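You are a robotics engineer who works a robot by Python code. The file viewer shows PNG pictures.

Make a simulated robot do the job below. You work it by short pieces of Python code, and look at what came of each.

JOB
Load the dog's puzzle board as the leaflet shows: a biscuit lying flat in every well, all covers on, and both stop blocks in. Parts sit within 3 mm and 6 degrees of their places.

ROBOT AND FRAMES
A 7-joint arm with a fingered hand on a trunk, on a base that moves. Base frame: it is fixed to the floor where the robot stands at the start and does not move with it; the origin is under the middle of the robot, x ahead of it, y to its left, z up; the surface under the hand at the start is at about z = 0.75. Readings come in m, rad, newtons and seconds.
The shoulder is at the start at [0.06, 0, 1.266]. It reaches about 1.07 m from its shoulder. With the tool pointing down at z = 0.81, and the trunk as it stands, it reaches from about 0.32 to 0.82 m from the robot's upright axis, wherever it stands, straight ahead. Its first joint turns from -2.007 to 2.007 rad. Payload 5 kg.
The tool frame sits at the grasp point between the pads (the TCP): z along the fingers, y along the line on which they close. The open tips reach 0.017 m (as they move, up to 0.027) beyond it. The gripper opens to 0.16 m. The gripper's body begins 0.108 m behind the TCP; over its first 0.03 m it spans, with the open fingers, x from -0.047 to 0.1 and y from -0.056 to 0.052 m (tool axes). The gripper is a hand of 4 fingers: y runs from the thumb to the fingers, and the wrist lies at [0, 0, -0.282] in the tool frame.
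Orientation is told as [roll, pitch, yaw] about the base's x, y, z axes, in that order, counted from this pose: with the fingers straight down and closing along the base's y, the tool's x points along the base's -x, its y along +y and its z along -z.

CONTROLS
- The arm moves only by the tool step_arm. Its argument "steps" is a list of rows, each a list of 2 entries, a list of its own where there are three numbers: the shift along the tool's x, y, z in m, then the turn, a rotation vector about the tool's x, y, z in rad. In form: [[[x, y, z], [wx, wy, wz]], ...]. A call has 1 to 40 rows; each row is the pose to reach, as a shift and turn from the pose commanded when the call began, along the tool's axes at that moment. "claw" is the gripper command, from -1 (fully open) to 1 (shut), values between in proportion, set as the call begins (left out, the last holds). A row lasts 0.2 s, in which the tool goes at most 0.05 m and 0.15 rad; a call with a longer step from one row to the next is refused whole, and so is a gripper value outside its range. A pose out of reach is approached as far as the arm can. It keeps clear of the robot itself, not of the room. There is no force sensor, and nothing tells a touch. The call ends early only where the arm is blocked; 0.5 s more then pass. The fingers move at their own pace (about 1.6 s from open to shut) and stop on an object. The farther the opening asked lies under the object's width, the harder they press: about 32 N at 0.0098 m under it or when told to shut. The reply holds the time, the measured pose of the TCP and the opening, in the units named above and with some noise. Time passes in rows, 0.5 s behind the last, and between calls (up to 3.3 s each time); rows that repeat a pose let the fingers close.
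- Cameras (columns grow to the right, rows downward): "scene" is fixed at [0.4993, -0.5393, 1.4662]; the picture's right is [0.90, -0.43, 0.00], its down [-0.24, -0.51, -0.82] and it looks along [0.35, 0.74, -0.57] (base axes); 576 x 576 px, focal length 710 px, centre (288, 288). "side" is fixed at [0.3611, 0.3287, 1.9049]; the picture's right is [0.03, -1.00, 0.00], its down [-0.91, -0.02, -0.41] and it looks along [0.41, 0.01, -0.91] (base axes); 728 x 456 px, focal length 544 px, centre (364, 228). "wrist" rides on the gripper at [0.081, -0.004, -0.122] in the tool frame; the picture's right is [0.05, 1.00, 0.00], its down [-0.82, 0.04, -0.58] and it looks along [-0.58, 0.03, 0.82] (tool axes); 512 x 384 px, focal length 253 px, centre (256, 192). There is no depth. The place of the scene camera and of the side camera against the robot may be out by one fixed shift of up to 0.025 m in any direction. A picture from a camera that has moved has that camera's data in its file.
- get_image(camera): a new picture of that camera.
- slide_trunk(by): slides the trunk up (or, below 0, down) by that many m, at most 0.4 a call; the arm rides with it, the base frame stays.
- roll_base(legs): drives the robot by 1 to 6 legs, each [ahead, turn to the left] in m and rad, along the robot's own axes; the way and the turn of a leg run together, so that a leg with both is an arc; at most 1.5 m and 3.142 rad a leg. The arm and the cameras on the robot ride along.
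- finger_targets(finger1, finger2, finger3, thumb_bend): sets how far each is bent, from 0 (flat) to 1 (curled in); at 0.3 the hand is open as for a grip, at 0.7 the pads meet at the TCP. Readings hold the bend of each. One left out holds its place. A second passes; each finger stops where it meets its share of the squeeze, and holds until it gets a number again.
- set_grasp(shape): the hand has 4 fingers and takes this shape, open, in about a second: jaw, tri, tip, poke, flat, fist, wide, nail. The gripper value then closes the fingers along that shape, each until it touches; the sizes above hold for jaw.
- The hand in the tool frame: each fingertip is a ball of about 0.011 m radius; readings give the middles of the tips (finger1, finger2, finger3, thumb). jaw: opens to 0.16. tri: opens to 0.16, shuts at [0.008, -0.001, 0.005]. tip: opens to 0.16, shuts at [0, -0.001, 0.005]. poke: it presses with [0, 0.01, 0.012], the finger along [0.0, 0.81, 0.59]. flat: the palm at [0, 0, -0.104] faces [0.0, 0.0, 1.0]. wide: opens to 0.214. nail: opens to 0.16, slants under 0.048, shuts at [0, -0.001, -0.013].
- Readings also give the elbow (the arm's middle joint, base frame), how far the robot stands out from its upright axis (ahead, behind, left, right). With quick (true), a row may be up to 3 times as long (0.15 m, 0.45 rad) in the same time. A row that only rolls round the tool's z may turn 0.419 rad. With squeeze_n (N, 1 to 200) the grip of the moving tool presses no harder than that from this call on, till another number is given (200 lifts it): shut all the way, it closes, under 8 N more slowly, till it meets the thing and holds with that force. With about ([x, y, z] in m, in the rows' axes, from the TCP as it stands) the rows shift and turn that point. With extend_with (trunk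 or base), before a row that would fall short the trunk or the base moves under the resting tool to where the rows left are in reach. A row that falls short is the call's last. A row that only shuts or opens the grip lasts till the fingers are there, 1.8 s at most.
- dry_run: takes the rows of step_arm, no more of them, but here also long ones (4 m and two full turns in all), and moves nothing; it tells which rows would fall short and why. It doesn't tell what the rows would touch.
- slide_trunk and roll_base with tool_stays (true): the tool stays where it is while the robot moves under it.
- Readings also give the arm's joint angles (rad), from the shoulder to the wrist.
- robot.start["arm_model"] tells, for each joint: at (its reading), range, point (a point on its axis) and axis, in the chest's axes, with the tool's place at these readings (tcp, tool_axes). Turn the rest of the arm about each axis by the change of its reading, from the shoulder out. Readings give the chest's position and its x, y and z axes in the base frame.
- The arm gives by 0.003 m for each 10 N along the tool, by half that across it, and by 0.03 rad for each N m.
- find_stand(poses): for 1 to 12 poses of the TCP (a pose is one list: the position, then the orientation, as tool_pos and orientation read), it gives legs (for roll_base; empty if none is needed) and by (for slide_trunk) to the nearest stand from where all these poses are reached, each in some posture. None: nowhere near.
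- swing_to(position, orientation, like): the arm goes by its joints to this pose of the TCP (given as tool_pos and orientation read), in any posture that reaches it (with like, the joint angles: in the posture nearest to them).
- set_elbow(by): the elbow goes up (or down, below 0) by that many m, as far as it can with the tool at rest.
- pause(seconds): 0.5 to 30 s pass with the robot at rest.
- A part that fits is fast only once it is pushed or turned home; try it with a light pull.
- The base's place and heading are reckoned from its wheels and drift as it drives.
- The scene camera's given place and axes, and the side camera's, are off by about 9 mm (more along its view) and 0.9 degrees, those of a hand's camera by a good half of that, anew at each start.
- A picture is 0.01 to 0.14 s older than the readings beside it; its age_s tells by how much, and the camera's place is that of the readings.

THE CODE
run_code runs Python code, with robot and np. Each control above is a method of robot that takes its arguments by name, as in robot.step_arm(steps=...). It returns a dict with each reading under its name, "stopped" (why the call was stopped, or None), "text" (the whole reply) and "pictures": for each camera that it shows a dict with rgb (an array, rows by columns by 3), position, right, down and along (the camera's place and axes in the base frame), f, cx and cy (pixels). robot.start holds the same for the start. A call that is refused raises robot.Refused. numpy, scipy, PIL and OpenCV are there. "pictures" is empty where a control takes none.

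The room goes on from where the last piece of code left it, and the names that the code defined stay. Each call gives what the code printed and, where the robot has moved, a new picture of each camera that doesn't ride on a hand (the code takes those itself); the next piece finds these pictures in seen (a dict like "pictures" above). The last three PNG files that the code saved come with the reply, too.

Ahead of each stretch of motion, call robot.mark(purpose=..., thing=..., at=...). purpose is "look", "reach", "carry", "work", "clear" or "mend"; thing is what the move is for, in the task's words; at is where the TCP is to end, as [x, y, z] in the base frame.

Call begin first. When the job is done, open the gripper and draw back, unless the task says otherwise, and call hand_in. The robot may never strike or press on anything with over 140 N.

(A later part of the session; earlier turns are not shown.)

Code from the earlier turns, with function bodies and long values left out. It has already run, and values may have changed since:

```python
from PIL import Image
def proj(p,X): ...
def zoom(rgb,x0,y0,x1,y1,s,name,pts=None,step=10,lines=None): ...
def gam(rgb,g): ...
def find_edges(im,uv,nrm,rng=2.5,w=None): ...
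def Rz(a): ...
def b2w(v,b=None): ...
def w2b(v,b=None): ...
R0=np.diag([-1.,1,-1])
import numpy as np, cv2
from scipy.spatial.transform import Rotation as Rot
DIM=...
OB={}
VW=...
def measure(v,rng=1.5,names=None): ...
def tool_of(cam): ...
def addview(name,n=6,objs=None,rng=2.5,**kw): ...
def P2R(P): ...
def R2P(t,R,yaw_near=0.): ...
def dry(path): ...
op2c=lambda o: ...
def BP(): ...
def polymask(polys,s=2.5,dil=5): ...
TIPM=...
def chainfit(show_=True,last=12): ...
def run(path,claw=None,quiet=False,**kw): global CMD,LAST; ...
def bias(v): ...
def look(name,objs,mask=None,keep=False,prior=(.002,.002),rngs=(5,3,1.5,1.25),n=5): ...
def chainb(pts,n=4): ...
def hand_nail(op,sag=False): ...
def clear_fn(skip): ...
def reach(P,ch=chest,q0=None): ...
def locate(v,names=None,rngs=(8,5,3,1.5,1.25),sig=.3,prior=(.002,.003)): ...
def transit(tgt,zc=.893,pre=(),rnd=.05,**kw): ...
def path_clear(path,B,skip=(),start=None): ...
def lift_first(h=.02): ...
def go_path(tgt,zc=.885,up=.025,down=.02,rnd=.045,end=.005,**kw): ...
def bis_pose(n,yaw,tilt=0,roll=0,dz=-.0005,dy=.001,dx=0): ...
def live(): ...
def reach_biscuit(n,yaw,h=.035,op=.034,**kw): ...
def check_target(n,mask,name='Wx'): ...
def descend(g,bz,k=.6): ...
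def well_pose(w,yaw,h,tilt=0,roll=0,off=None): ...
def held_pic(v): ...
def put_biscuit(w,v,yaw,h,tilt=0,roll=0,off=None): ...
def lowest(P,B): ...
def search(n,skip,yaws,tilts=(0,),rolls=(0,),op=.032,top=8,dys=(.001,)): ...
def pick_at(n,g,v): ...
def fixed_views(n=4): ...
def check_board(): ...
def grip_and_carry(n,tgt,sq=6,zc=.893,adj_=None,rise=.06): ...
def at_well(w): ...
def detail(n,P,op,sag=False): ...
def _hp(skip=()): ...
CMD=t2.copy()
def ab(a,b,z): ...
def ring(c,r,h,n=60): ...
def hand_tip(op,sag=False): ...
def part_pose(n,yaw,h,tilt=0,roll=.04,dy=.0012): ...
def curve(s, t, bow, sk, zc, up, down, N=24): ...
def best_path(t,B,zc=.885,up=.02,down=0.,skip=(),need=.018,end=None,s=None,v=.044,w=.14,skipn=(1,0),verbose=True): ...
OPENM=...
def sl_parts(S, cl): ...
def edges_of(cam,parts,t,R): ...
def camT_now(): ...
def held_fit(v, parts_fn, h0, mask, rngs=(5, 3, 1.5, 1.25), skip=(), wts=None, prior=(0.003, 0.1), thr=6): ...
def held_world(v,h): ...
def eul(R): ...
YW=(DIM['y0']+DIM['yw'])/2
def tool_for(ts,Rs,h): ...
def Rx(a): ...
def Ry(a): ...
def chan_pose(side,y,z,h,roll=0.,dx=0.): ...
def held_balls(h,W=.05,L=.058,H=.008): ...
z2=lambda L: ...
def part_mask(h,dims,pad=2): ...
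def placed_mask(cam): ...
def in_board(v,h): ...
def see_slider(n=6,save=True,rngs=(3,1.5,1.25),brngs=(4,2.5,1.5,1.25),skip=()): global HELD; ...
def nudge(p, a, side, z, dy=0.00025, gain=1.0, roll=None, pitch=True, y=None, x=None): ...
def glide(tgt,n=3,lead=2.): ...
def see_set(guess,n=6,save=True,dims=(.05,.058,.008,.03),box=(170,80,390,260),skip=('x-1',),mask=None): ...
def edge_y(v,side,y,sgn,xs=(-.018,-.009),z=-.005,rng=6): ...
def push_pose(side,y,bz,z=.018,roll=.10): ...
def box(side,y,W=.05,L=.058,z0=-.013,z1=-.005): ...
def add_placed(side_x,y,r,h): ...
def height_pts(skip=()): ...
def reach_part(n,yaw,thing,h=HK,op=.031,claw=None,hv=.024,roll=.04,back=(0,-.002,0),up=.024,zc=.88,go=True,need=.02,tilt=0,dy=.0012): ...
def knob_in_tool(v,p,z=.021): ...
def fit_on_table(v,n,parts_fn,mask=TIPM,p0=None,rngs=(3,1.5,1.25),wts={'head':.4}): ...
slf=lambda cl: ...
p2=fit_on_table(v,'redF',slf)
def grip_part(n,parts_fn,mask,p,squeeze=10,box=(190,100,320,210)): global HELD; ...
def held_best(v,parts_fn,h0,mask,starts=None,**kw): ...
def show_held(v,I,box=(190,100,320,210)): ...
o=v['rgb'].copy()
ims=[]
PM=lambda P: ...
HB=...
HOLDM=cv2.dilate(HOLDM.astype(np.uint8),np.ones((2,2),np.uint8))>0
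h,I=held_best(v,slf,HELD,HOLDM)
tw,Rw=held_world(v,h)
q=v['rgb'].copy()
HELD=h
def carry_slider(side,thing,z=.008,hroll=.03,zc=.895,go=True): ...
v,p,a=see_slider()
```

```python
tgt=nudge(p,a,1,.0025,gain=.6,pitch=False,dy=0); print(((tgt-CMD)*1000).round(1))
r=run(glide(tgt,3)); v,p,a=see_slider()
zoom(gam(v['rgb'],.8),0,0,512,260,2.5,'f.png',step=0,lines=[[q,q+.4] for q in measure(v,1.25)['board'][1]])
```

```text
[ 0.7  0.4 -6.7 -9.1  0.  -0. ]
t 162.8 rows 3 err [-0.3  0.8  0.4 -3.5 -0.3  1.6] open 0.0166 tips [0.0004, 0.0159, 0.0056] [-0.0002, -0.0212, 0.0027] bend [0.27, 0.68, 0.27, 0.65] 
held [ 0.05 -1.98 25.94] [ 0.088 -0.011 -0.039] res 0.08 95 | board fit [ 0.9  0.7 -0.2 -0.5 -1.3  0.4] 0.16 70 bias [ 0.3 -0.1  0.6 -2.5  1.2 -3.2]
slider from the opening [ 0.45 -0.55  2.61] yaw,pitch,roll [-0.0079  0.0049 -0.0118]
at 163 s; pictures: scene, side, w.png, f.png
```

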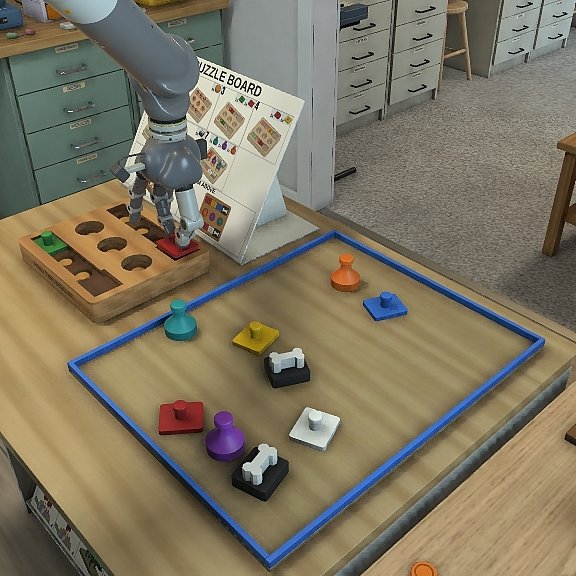

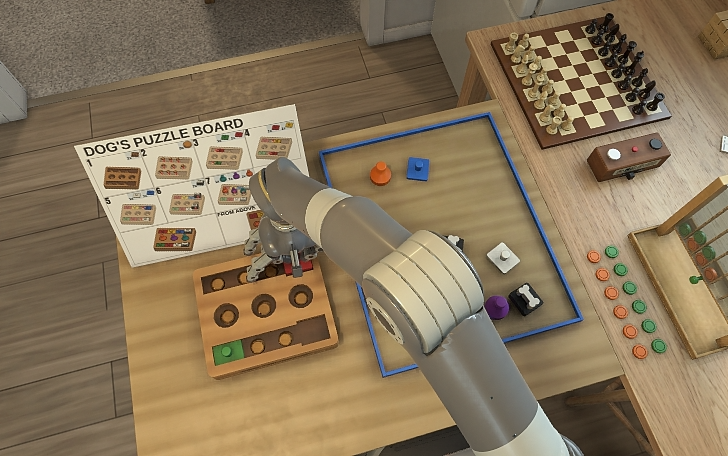

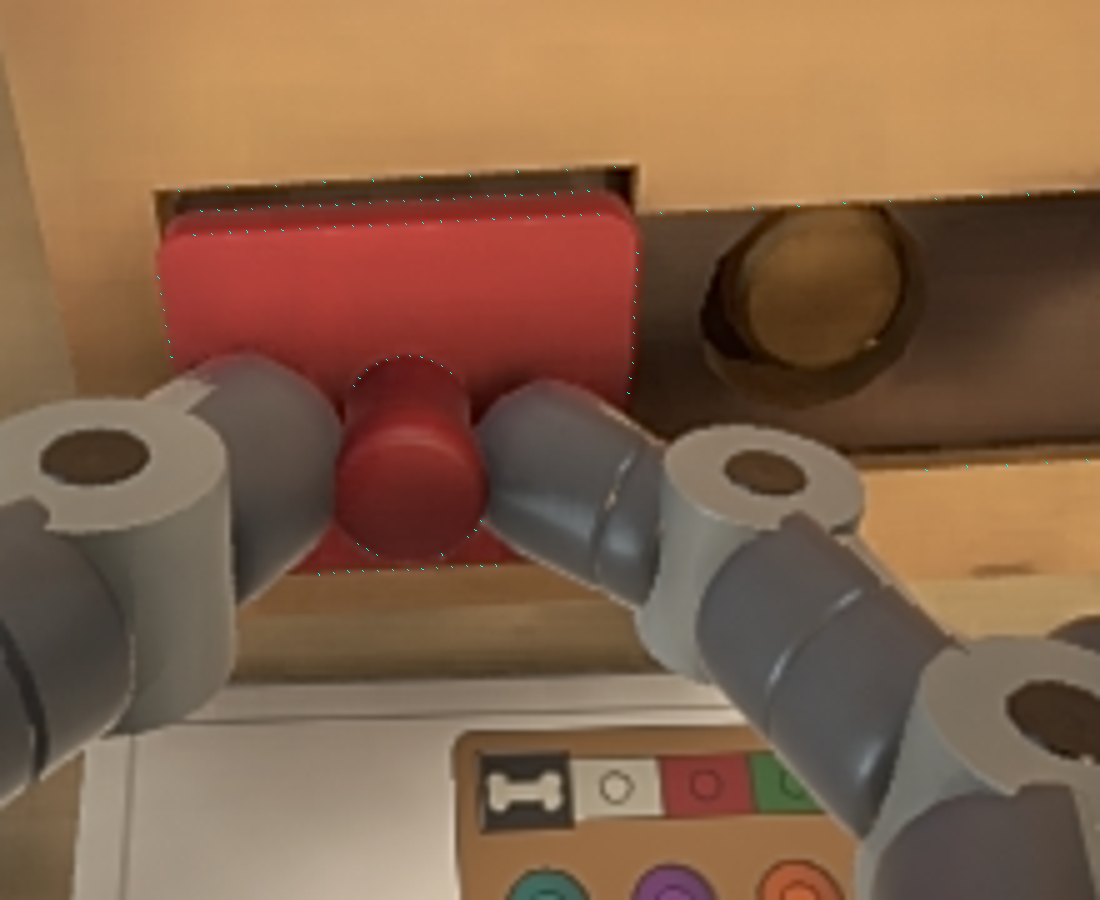

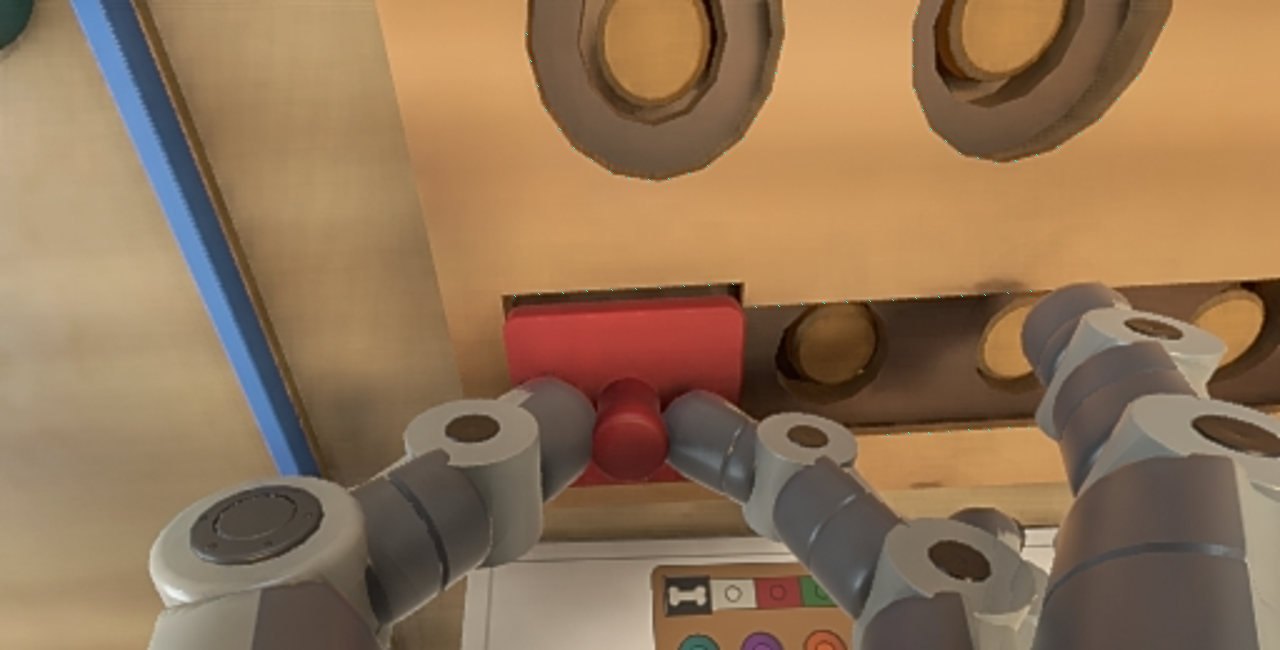

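```python
def ends(v,side):
    y0,m0=edge_y(v,side,DIM['y0'],-1,xs=(-.0245,-.0222),z=0,rng=2); y1,m1=edge_y(v,side,DIM['yw'],1,xs=(-.0245,-.0222),z=0,rng=2)
    d=np.array([np.median(y0)-DIM['y0'],np.median(y1)-DIM['yw']]); print('ends seen off by',(d*1000).round(2),m0.mean().round(),m1.mean().round()); return d
d=ends(v,1)
```

```text
ends seen off by [-0.26 -0.27] 55.0 69.0
at 163 s; pictures: none, as the robot has not moved
```

```python
def enter(p,a,side,z=-.004,dy=0.,gain=.8):
    a=a.copy(); a[0]*=.6
    tgt=nudge(p,a,side,z,gain=gain,pitch=False,dy=dy); print(((tgt-CMD)*1000).round(1))
    path=CMD+(tgt-CMD)*np.array([.15,.4,.7,1])[:,None]; path[:,:2]=tgt[:2]; path[:,3:]=tgt[3:]
    return run(path)
enter(p,a,1,dy=-.0002); v,p,a=see_slider()
```

```text
[-0.4  0.2 -6.6  4.8  0.   0. ]
t 164.0 rows 4 err [-0.1  0.7 -0.5  1.7  0.7  1.6] open 0.0166 tips [0.0004, 0.0159, 0.0056] [-0.0002, -0.0212, 0.0027] bend [0.27, 0.68, 0.27, 0.65] 
held [ 3.43 -3.3  20.52] [ 0.014  0.061 -0.196] res 0.12 91 | board fit [-0.5 -0.5  0.5 -0.6 -0.7  0.2] 0.19 59 bias [ 0.7  0.   0.9  1.8  2.2 -0.9]
slider from the opening [-2.82 -1.41  1.69] yaw,pitch,roll [-0.0711  0.0776 -0.1677]
at 164 s; pictures: scene, side, w.png
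```

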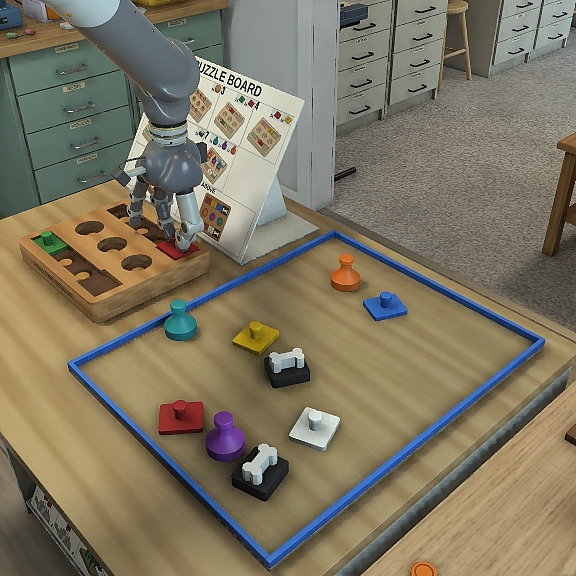

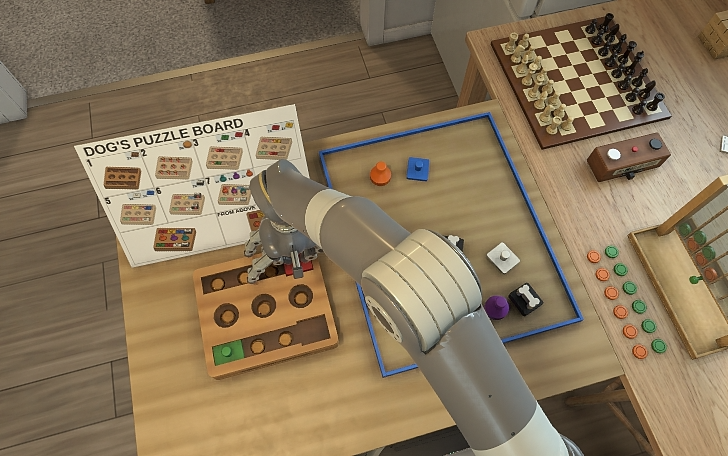

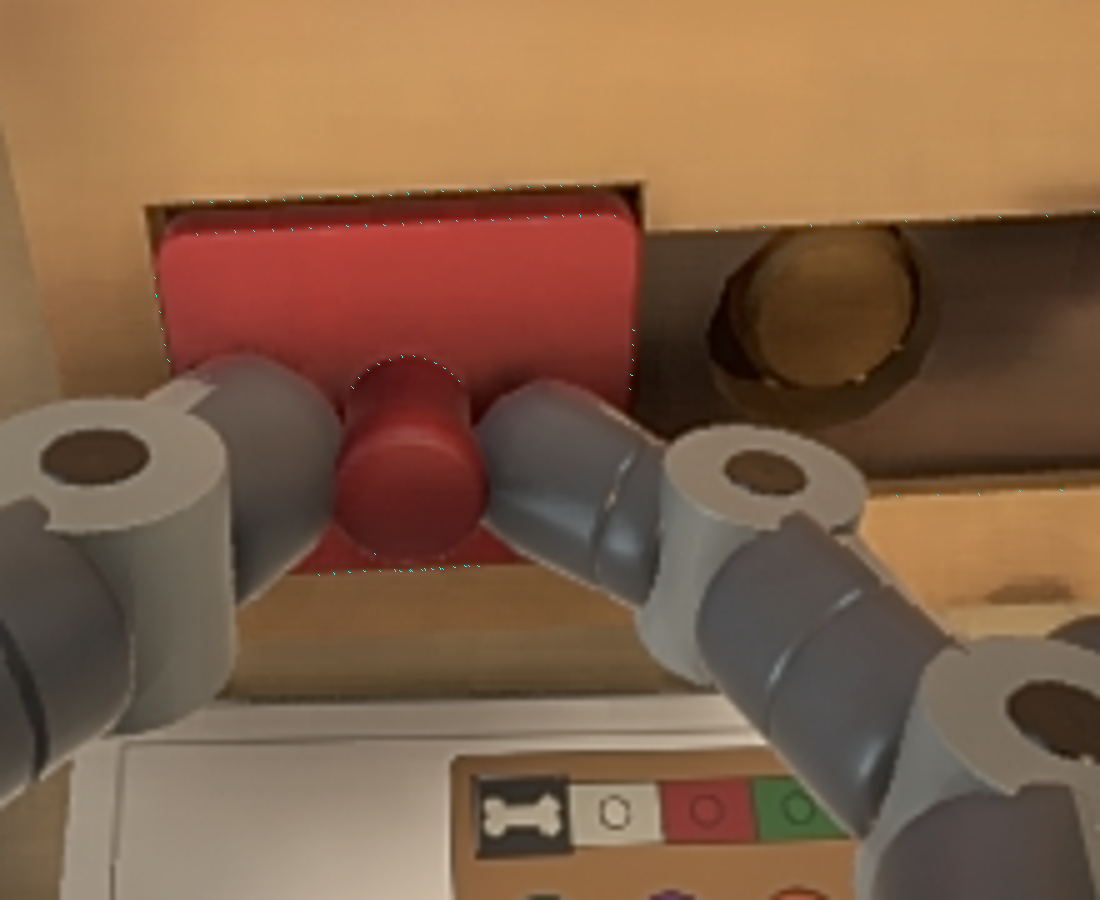

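```python
HELD=(np.array([.05,-1.98,25.94])/1000,R0.T@Rot.from_euler('ZYX',[.088,-.011,-.039]).as_matrix())
def see_entered(parts_fn=None,dims=(.05,.058,.008,.03),mask=None,labs=('xt','foot','x+1','y+1'),box=(170,80,390,260)):
    # the part is taken to sit in the hand as before; the residuals tell whether that holds
    v=addview('H',n=6,objs=['board'],sr=.004,sp=.001); VW.pop('H'); c=camT_now(); mask=HOLDM if mask is None else mask
    uv,n,lab=edges_of(c,(parts_fn or slf)(HELD[1].T@(c['position']-HELD[0])),*HELD); e,m=find_edges(v['im'],uv,n,1.25); ok=(m>6)&~mask[e[:,1].astype(int),e[:,0].astype(int)]
    rr=((e-uv)*n).sum(1); print('edges',{k:(int((ok&(lab==k)).sum()),round(float(np.median(rr[ok&(lab==k)])),2)) for k in labs if (ok&(lab==k)).any()})
    v['mask']=HB|part_mask(HELD,dims)|placed_mask(v['cam']); d,e_,k=locate(v,rngs=(4,2.5,1.5,1.25),prior=(.003,.004))
    p,a=in_board(v,HELD); print('in board',(p*1000).round(2),'from the opening',((p-[np.sign(p[0])*DIM['co'],YW,0])*1000).round(2),a.round(4),'bias',(bias(v)*1000).round(1))
    zoom(gam(v['rgb'],.8),*box,5,'w.png',step=0,lines=[[q,q+.25] for q in uv[~mask[uv[:,1].astype(int),uv[:,0].astype(int)]]]); return v,p,a
v,p,a=see_entered()
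```

```text
edges {'xt': (24, 0.03), 'foot': (12, -0.3), 'x+1': (13, 0.02), 'y+1': (10, -0.04)}
in board [ 76.57 -87.57  -3.74] from the opening [ 0.59 -0.22 -3.74] [ 0.0013  0.004  -0.0101] bias [ 0.7  0.1  0.9  1.9  2.3 -1. ]
at 164 s; pictures: w.png
```

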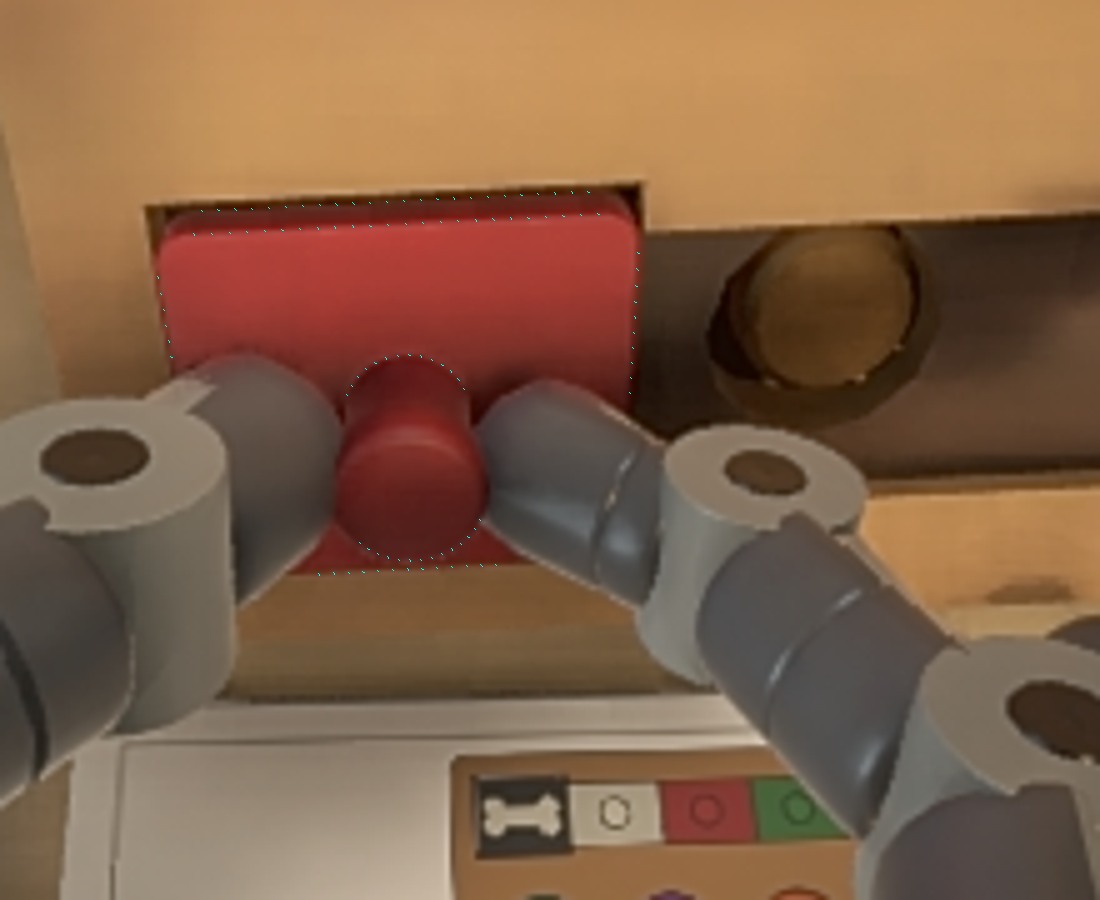

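```python
def set_down(p,a,side,z=-.0112,droll=0.,shift=(.0015,.002),dy=0.):
    a=a.copy(); a[0]*=.5
    tgt=nudge(p,a,side,z,gain=.5,pitch=False,dy=dy,roll=a[2]+droll); run(glide(tgt,2))
    tgt=CMD.copy(); tgt[:3]+=Rz(BP()[3])@np.array([0,shift[0],shift[1]])
    r=run([tgt,tgt],claw=op2c(.030))
    v=addview('H',n=6,objs=['board'],sr=.004,sp=.001); VW.pop('H'); b=BP(); t,R=tool_of(v['cam'])
    v['mask']=HB|TIPM|part_mask((R.T@(b2w([side*DIM['co'],YW,-.013],b)-t),R.T@Rz(b[3])),(.05,.058,.008,.03),1)|placed_mask(v['cam']); locate(v,rngs=(4,2.5,1.5,1.25),prior=(.003,.004))
    print('TCP',(w2b(tool_of(v['cam'])[0],b)*1000).round(1),'bias',(bias(v)*1000).round(1))
    X=b2w([[side*DIM['co']+x,YW+y,-.005] for x,y in[(.025,q) for q in np.linspace(-.024,.024,9)]+[(q,s*.029) for q in np.linspace(-.02,.02,7) for s in(-1,1)]],b)
    zoom(gam(v['rgb'],.7),190,100,330,210,8,'w.png',step=0,lines=[[q,q+.2] for q in proj(v['cam'],X)]); return v
v=set_down(p,a,1)
```

```text
t 164.5 rows 2 err [-1.1  1.1  4.2  1.4  3.7 -2.4] open 0.017 tips [0.0004, 0.0159, 0.0056] [-0.0002, -0.0212, 0.0027] bend [0.27, 0.67, 0.27, 0.65] 
t 165.4 rows 2 err [-0.9  1.5  2.   2.4  2.7  0.6] open 0.0274 tips [-0.0002, 0.0219, 0.0048] [0.0004, -0.0249, 0.0033] bend [0.23, 0.64, 0.22, 0.63] 
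TCP [ 76.5 -84.7  17.2] bias [ 0.3  0.   1.3  1.9  2.2 -4. ]
at 165 s; pictures: scene, side, w.png
```

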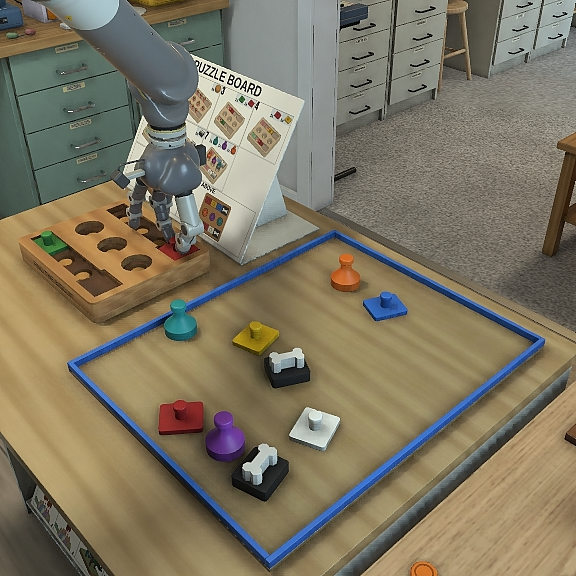

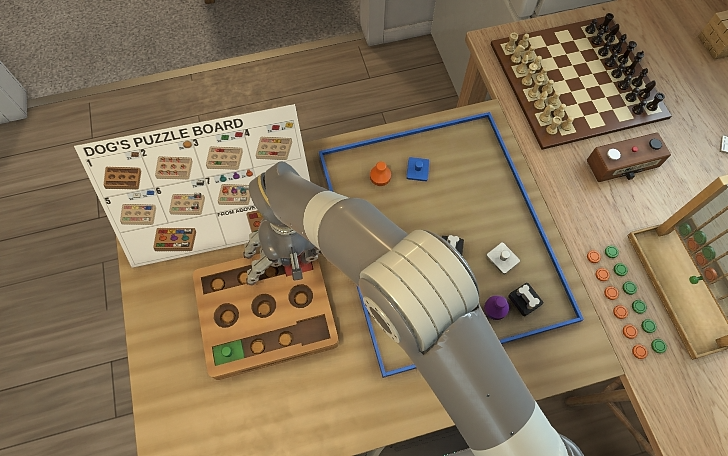

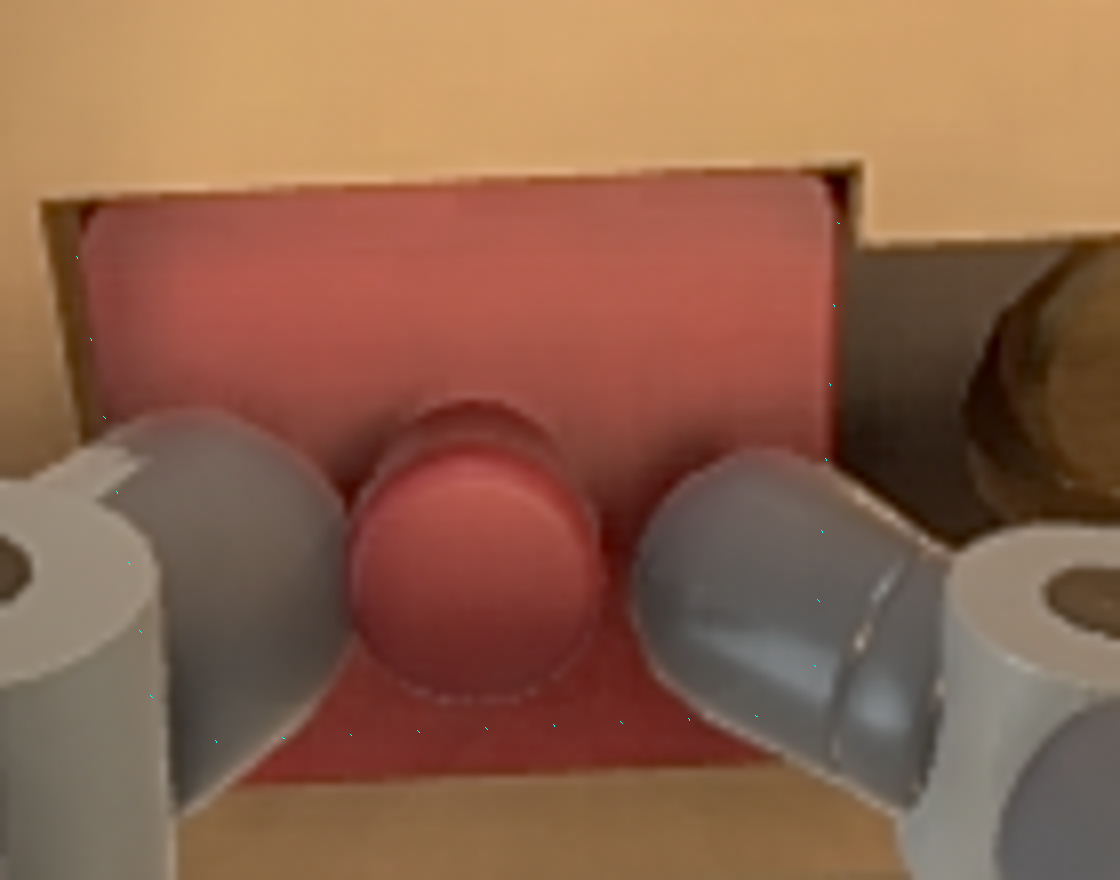

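```python
v=addview('H',n=10,objs=['board'],sr=.004,sp=.001); VW.pop('H'); b=BP(); t,R=tool_of(v['cam'])
hh=lambda pz,pit:(R.T@(b2w([DIM['co']+.0005,YW,pz],b)-t),R.T@Rz(b[3])@Ry(pit))
v['mask']=HB|TIPM|part_mask(hh(-.009,-.16),(.05,.058,.008,.03),1)|placed_mask(v['cam']); locate(v,rngs=(4,2.5,1.5,1.25),prior=(.003,.004)); t,R=tool_of(v['cam'])
for pz,pit in((-.009,-.16),(-.008,-.2),(-.007,-.24)):
    h,I=held_fit(v,slf,hh(pz,pit),TIPM,wts={'head':.7},rngs=(3,2,1.5,1.25),skip=('x-1','xt','y-1'),prior=(.003,.1)); p,a=in_board(v,h); print(((p-[DIM['co'],YW,0])*1000).round(2),a.round(3),I['res'].round(2),I['by'])
zoom(gam(v['rgb'],.7),190,100,330,210,8,'w.png',step=10,lines=[[q,q+.15] for q in I['e']])
vs=fixed_views(8); zoom(gam(vs[0]['rgb'],.7),60,255,140,305,12,'s.png',step=0); zoom(gam(vs[0]['rgb'],.7),145,225,215,275,12,'s2.png',step=0)
print(list(VW))
```

```text
[ 1.61  0.14 -8.82] [ 0.003 -0.189  0.007] 0.09 {np.str_('foot'): (11, -0.1), np.str_('head'): (10, -0.07), np.str_('x+1'): (23, 0.02), np.str_('y+1'): (9, 0.06)}
[ 1.62  0.14 -8.84] [ 0.003 -0.189  0.007] 0.09 {np.str_('foot'): (11, -0.1), np.str_('head'): (10, -0.06), np.str_('x+1'): (23, 0.02), np.str_('y+1'): (9, 0.06)}
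[ 1.64  0.16 -8.87] [ 0.003 -0.189  0.008] 0.09 {np.str_('foot'): (11, -0.08), np.str_('head'): (10, -0.06), np.str_('x+1'): (23, 0.02), np.str_('y+1'): (9, 0.06)}
['S0', 'D0', 'Wa', 'W0', 'Wb', 'Wc', 'Wd', 'We', 'Wf', 'Wg', 'Wh', 'Wi', 'Wj', 'Wk', 'Ws', 'Wy2']
at 165 s; pictures: w.png, s.png, s2.png
```

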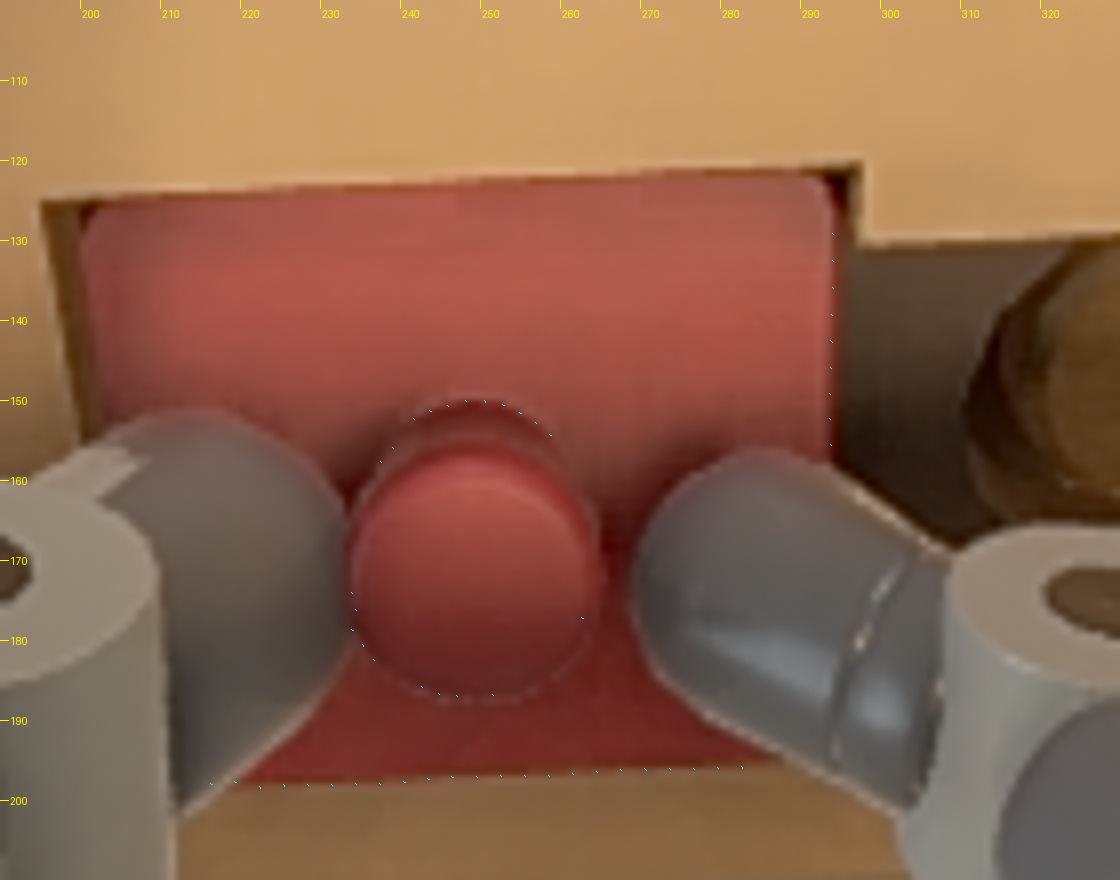

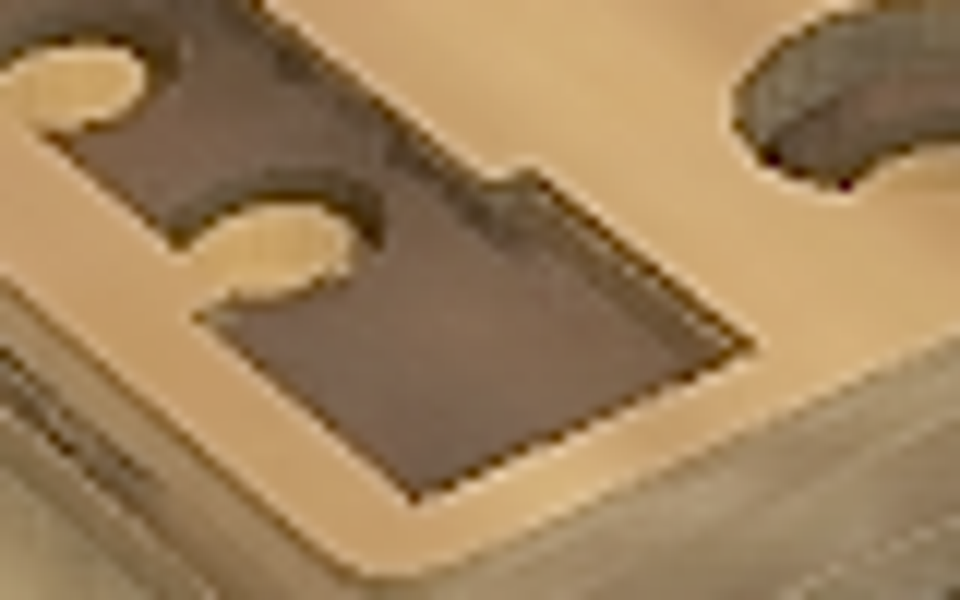

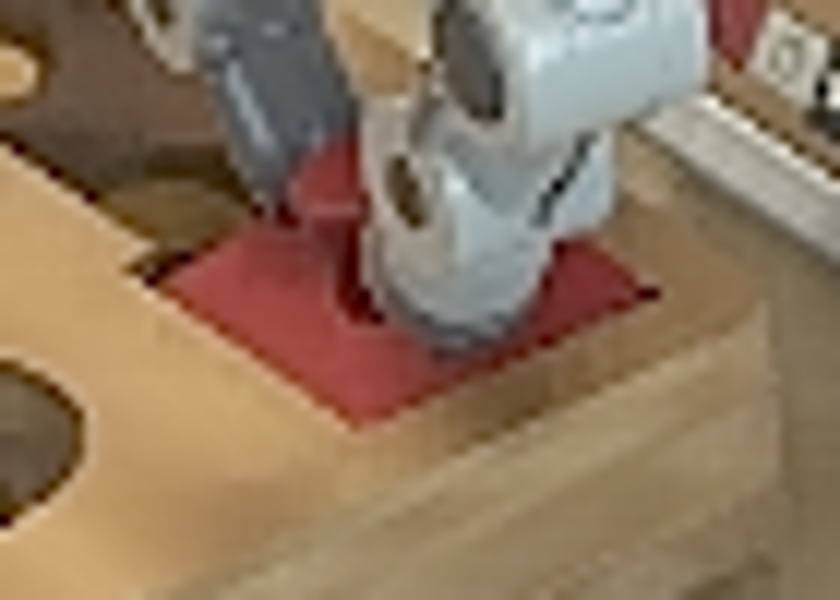

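```python
robot.mark(purpose='mend',thing='red slider',at=CMD[:3].round(4).tolist())
r=run([CMD,CMD],claw=1,squeeze_n=8)
tgt=CMD.copy(); tgt[:3]+=Rz(BP()[3])@np.array([-.0017,0,0])
r=run(glide(tgt,2,lead=1))
def see_tilted(side,starts,mask=HOLDM,skip=('x-1','xt','y-1')):
    v=addview('H',n=8,objs=['board'],sr=.004,sp=.001); VW.pop('H'); b=BP(); t,R=tool_of(v['cam'])
    hh=lambda px,pz,pit:(R.T@(b2w([side*DIM['co']+px,YW,pz],b)-t),R.T@Rz(b[3])@Ry(pit))
    v['mask']=HB|TIPM|part_mask(hh(*starts[0]),(.05,.058,.008,.03),1)|placed_mask(v['cam']); locate(v,rngs=(4,2.5,1.5,1.25),prior=(.003,.004)); t,R=tool_of(v['cam'])
    print('TCP',((w2b(t,b)-[side*DIM['co'],YW,0])*1000).round(2))
    for s_ in starts:
        h,I=held_fit(v,slf,hh(*s_),mask,wts={'head':.7},rngs=(3,2,1.5,1.25),skip=skip,prior=(.003,.1)); p,a=in_board(v,h); print(((p-[side*DIM['co'],YW,0])*1000).round(2),a.round(3),I['res'].round(2),{str(k):x for k,x in I['by'].items()})
    zoom(gam(v['rgb'],.7),190,100,330,210,8,'w.png',step=10,lines=[[q,q+.15] for q in I['e']]); return v,h,p,a
v,h,p,a=see_tilted(1,[(.0005,-.009,-.19),(0,-.009,-.12),(.001,-.008,-.22)])
```

```text
t 166.3 rows 2 err [-0.8  1.9  2.1  2.4  2.7  0.6] open 0.0226 tips [-0.0005, 0.0146, 0.0058] [-0.0001, -0.0267, 0.0027] bend [0.02, 0.68, 0.02, 0.62] 
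t 167.2 rows 2 err [0.4 2.9 0.5 2.4 4.7 0.6] open 0.0196 tips [-0.0001, 0.0121, 0.0056] [-0.0002, -0.026, 0.0035] bend [0.13, 0.7, 0.13, 0.62] 
TCP [-0.18  3.75 17.67]
[ 0.87 -0.97 -7.89] [ 0.012 -0.192  0.021] 0.1 {'foot': (9, -0.1), 'head': (5, -0.1), 'x+1': (15, -0.02), 'y+1': (9, 0.04)}
[ 0.8  -1.   -7.78] [ 0.012 -0.189  0.02 ] 0.09 {'foot': (9, -0.09), 'head': (6, -0.04), 'x+1': (15, -0.02), 'y+1': (9, 0.04)}
[ 0.86 -0.97 -7.88] [ 0.012 -0.192  0.021] 0.1 {'foot': (9, -0.09), 'head': (5, -0.1), 'x+1': (15, -0.02), 'y+1': (9, 0.04)}
at 167 s; pictures: scene, side, w.png
```

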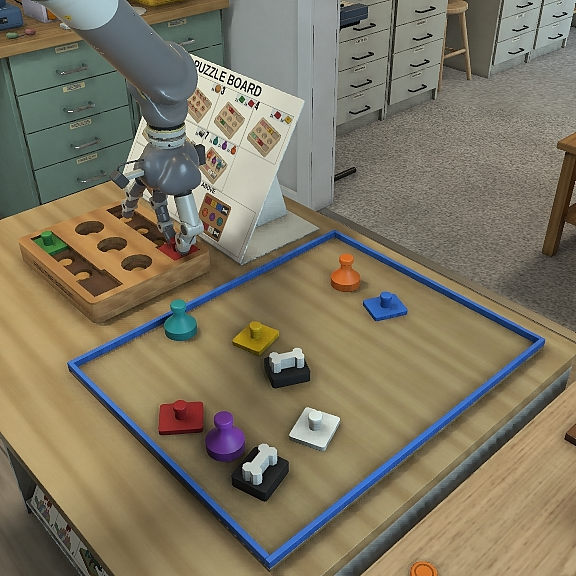

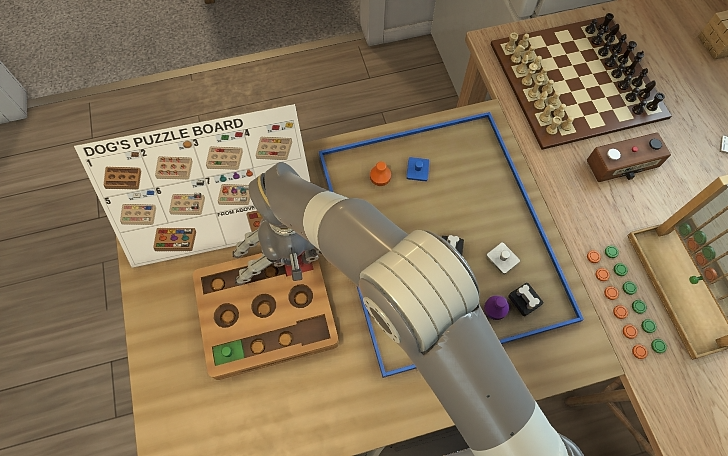

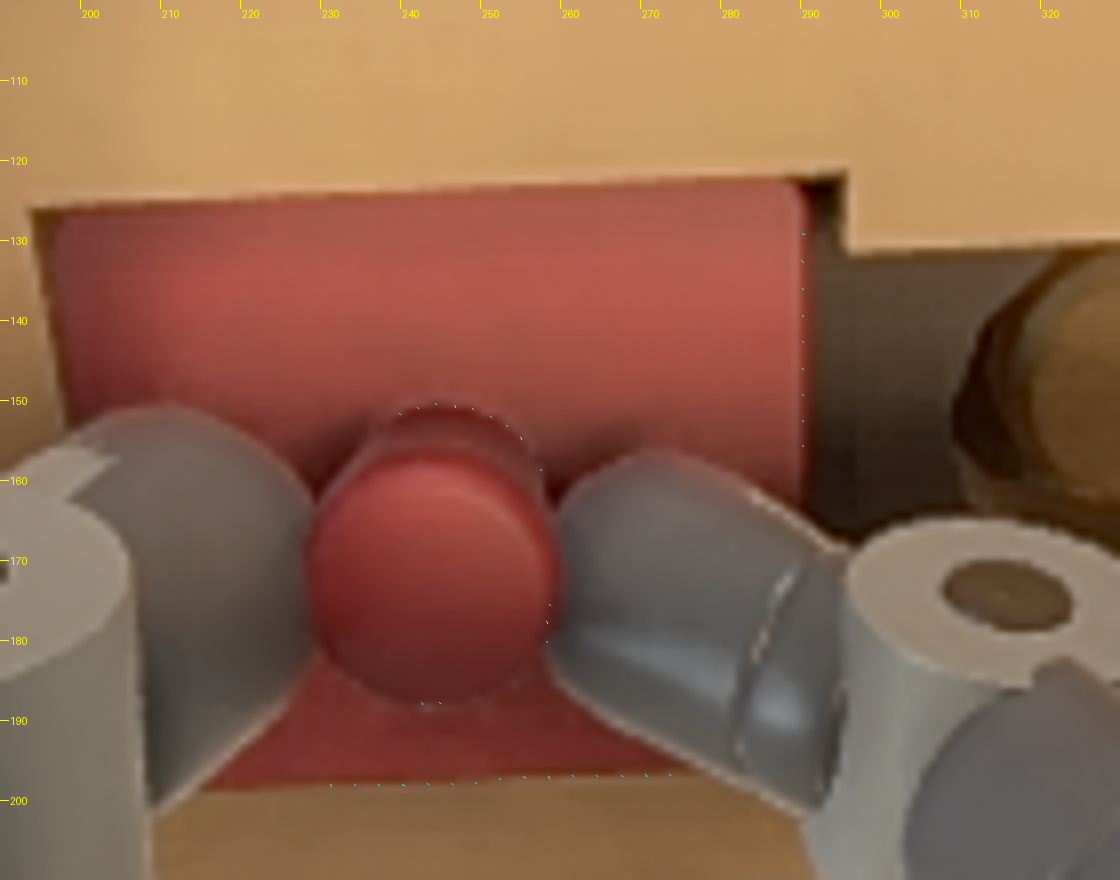

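```python
b=BP(); Rb=Rz(b[3])
def about(P,piv,dR,shift=(0,0,0)):
    R=P2R(P); return R2P(piv+dR@(P[:3]-piv)+np.asarray(shift),dR@R,P[3])
piv=b2w([DIM['co']-.0252,YW,-.0048],b)-bias(v)[:3]; sh=Rb@np.array([-.0009,.0005,0])
path=[about(CMD,piv,Rb@Ry(q)@Rb.T,sh) for q in(0,.025,.055,.08)]
print(((path[-1]-CMD)*1000).round(1))
r=run(path); print(r['fingertips'])
v,h,p,a=see_tilted(1,[(.0,-.0098,-.11),(.0005,-.009,-.16),(.001,-.008,-.2)])
```

```text
[  0.6   0.7  -2.1  -0.4 -79.7  -7.1]
t 168.3 rows 4 err [ 0.3  0.   2.4 -2.2  7.4 -5.3] open 0.0191 tips [-0.0001, 0.0121, 0.0056] [0.001, -0.025, 0.0029] bend [0.27, 0.7, 0.27, 0.63] 
[[0.0298, 0.0953, 0.0052], [-0.0001, 0.0121, 0.0056], [-0.0299, 0.0949, 0.0044], [0.001, -0.025, 0.0029]]
TCP [ 0.7   3.56 17.42]
[ 0.08 -1.56 -7.1 ] [ 0.003 -0.164  0.006] 0.07 {'foot': (8, -0.25), 'head': (11, -0.0), 'x+1': (15, -0.01), 'y+1': (8, 0.03)}
[ 0.15 -1.52 -7.23] [ 0.004 -0.165  0.007] 0.08 {'foot': (9, -0.42), 'head': (11, -0.02), 'x+1': (15, 0.0), 'y+1': (8, 0.05)}
[ 0.15 -1.52 -7.22] [ 0.004 -0.165  0.007] 0.09 {'foot': (9, -0.41), 'head': (10, -0.02), 'x+1': (15, 0.01), 'y+1': (8, 0.05)}
at 168 s; pictures: scene, side, w.png
```

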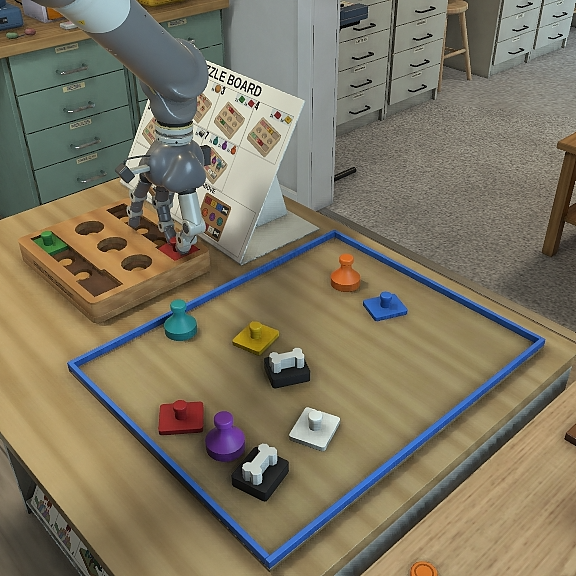

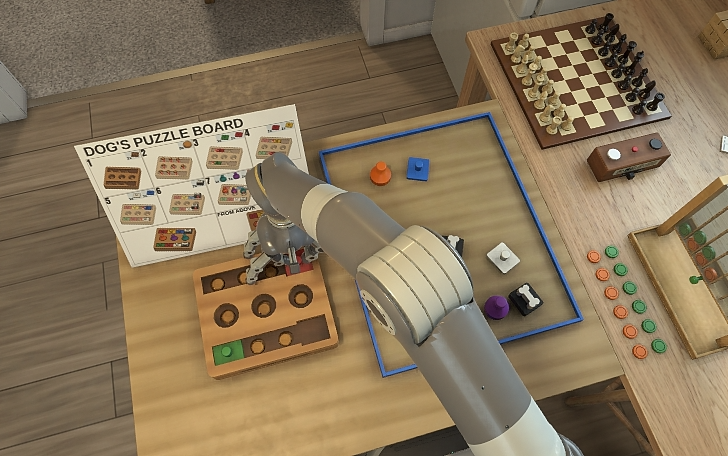

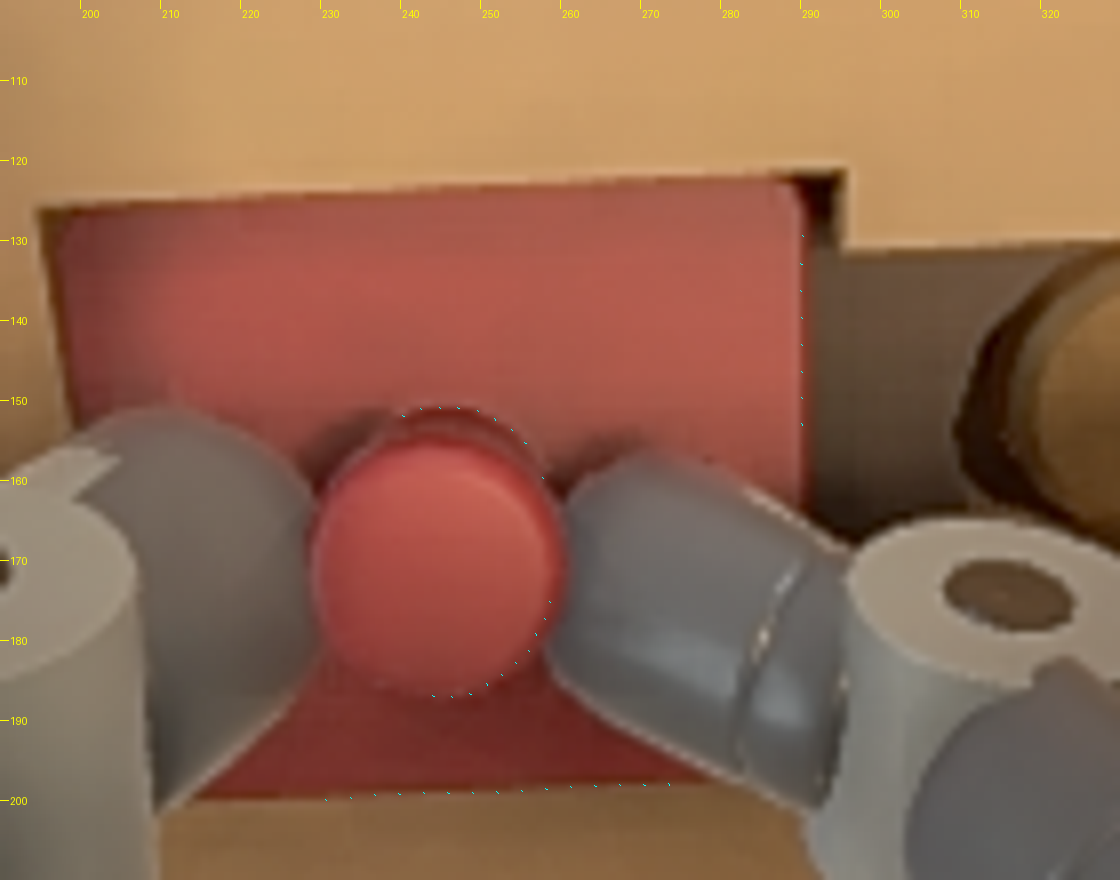

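```python
piv=b2w([DIM['co']+.0005,YW-.001,-.008],b)-bias(v)[:3]*[1,1,0]
# the arm is pressed up by about 1.8 mm, which is given back first
path=[about(CMD,piv,Rb@Ry(.105*q)@Rx(.025*q)@Rb.T,Rb@np.array([-.0008*q,.0008*q,z])) for q,z in((.1,.003),(.45,.0048),(.8,.0056),(1,.0058))]
print(((path[-1]-CMD)*1000).round(1))
r=run(path); print(r['fingertips'])
v,h,p,a=see_tilted(1,[(.0,-.004,-.06),(.0005,-.005,-.1),(.0,-.004,-.16)],skip=('x-1',))
```

```text
[   1.4    0.7    5.8    1.1 -106.8   15.7]
t 169.6 rows 4 err [-0.4  1.2 -0.4 -5.3  5.2  2. ] open 0.02 tips [-0.0001, 0.0121, 0.0056] [-0.0003, -0.0263, 0.003] bend [0.2, 0.7, 0.2, 0.62] 
[[0.0304, 0.1029, 0.0011], [-0.0001, 0.0121, 0.0056], [-0.0303, 0.1032, 0.0002], [-0.0003, -0.0263, 0.003]]
TCP [ 1.25  3.35 19.65]
[ 1.42 -1.52 -7.48] [-0.007 -0.006 -0.014] 0.1 {'foot': (6, 0.46), 'head': (1, -0.02), 'x+1': (19, -0.01), 'xt': (3, -0.08), 'y+1': (7, -0.02), 'y-1': (4, 0.02)}
[ 1.42 -1.53 -7.48] [-0.008 -0.005 -0.015] 0.11 {'foot': (6, 0.45), 'head': (1, -0.02), 'x+1': (19, -0.01), 'xt': (3, -0.08), 'y+1': (7, -0.02), 'y-1': (4, 0.02)}
[-0.53 -1.24 -4.19] [ 0.003 -0.158  0.019] 0.15 {'foot': (8, -0.09), 'head': (10, -0.17), 'x+1': (18, -0.09), 'xt': (24, -0.08), 'y+1': (8, 0.42), 'y-1': (6, 0.22)}
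at 170 s; pictures: scene, side, w.png
```

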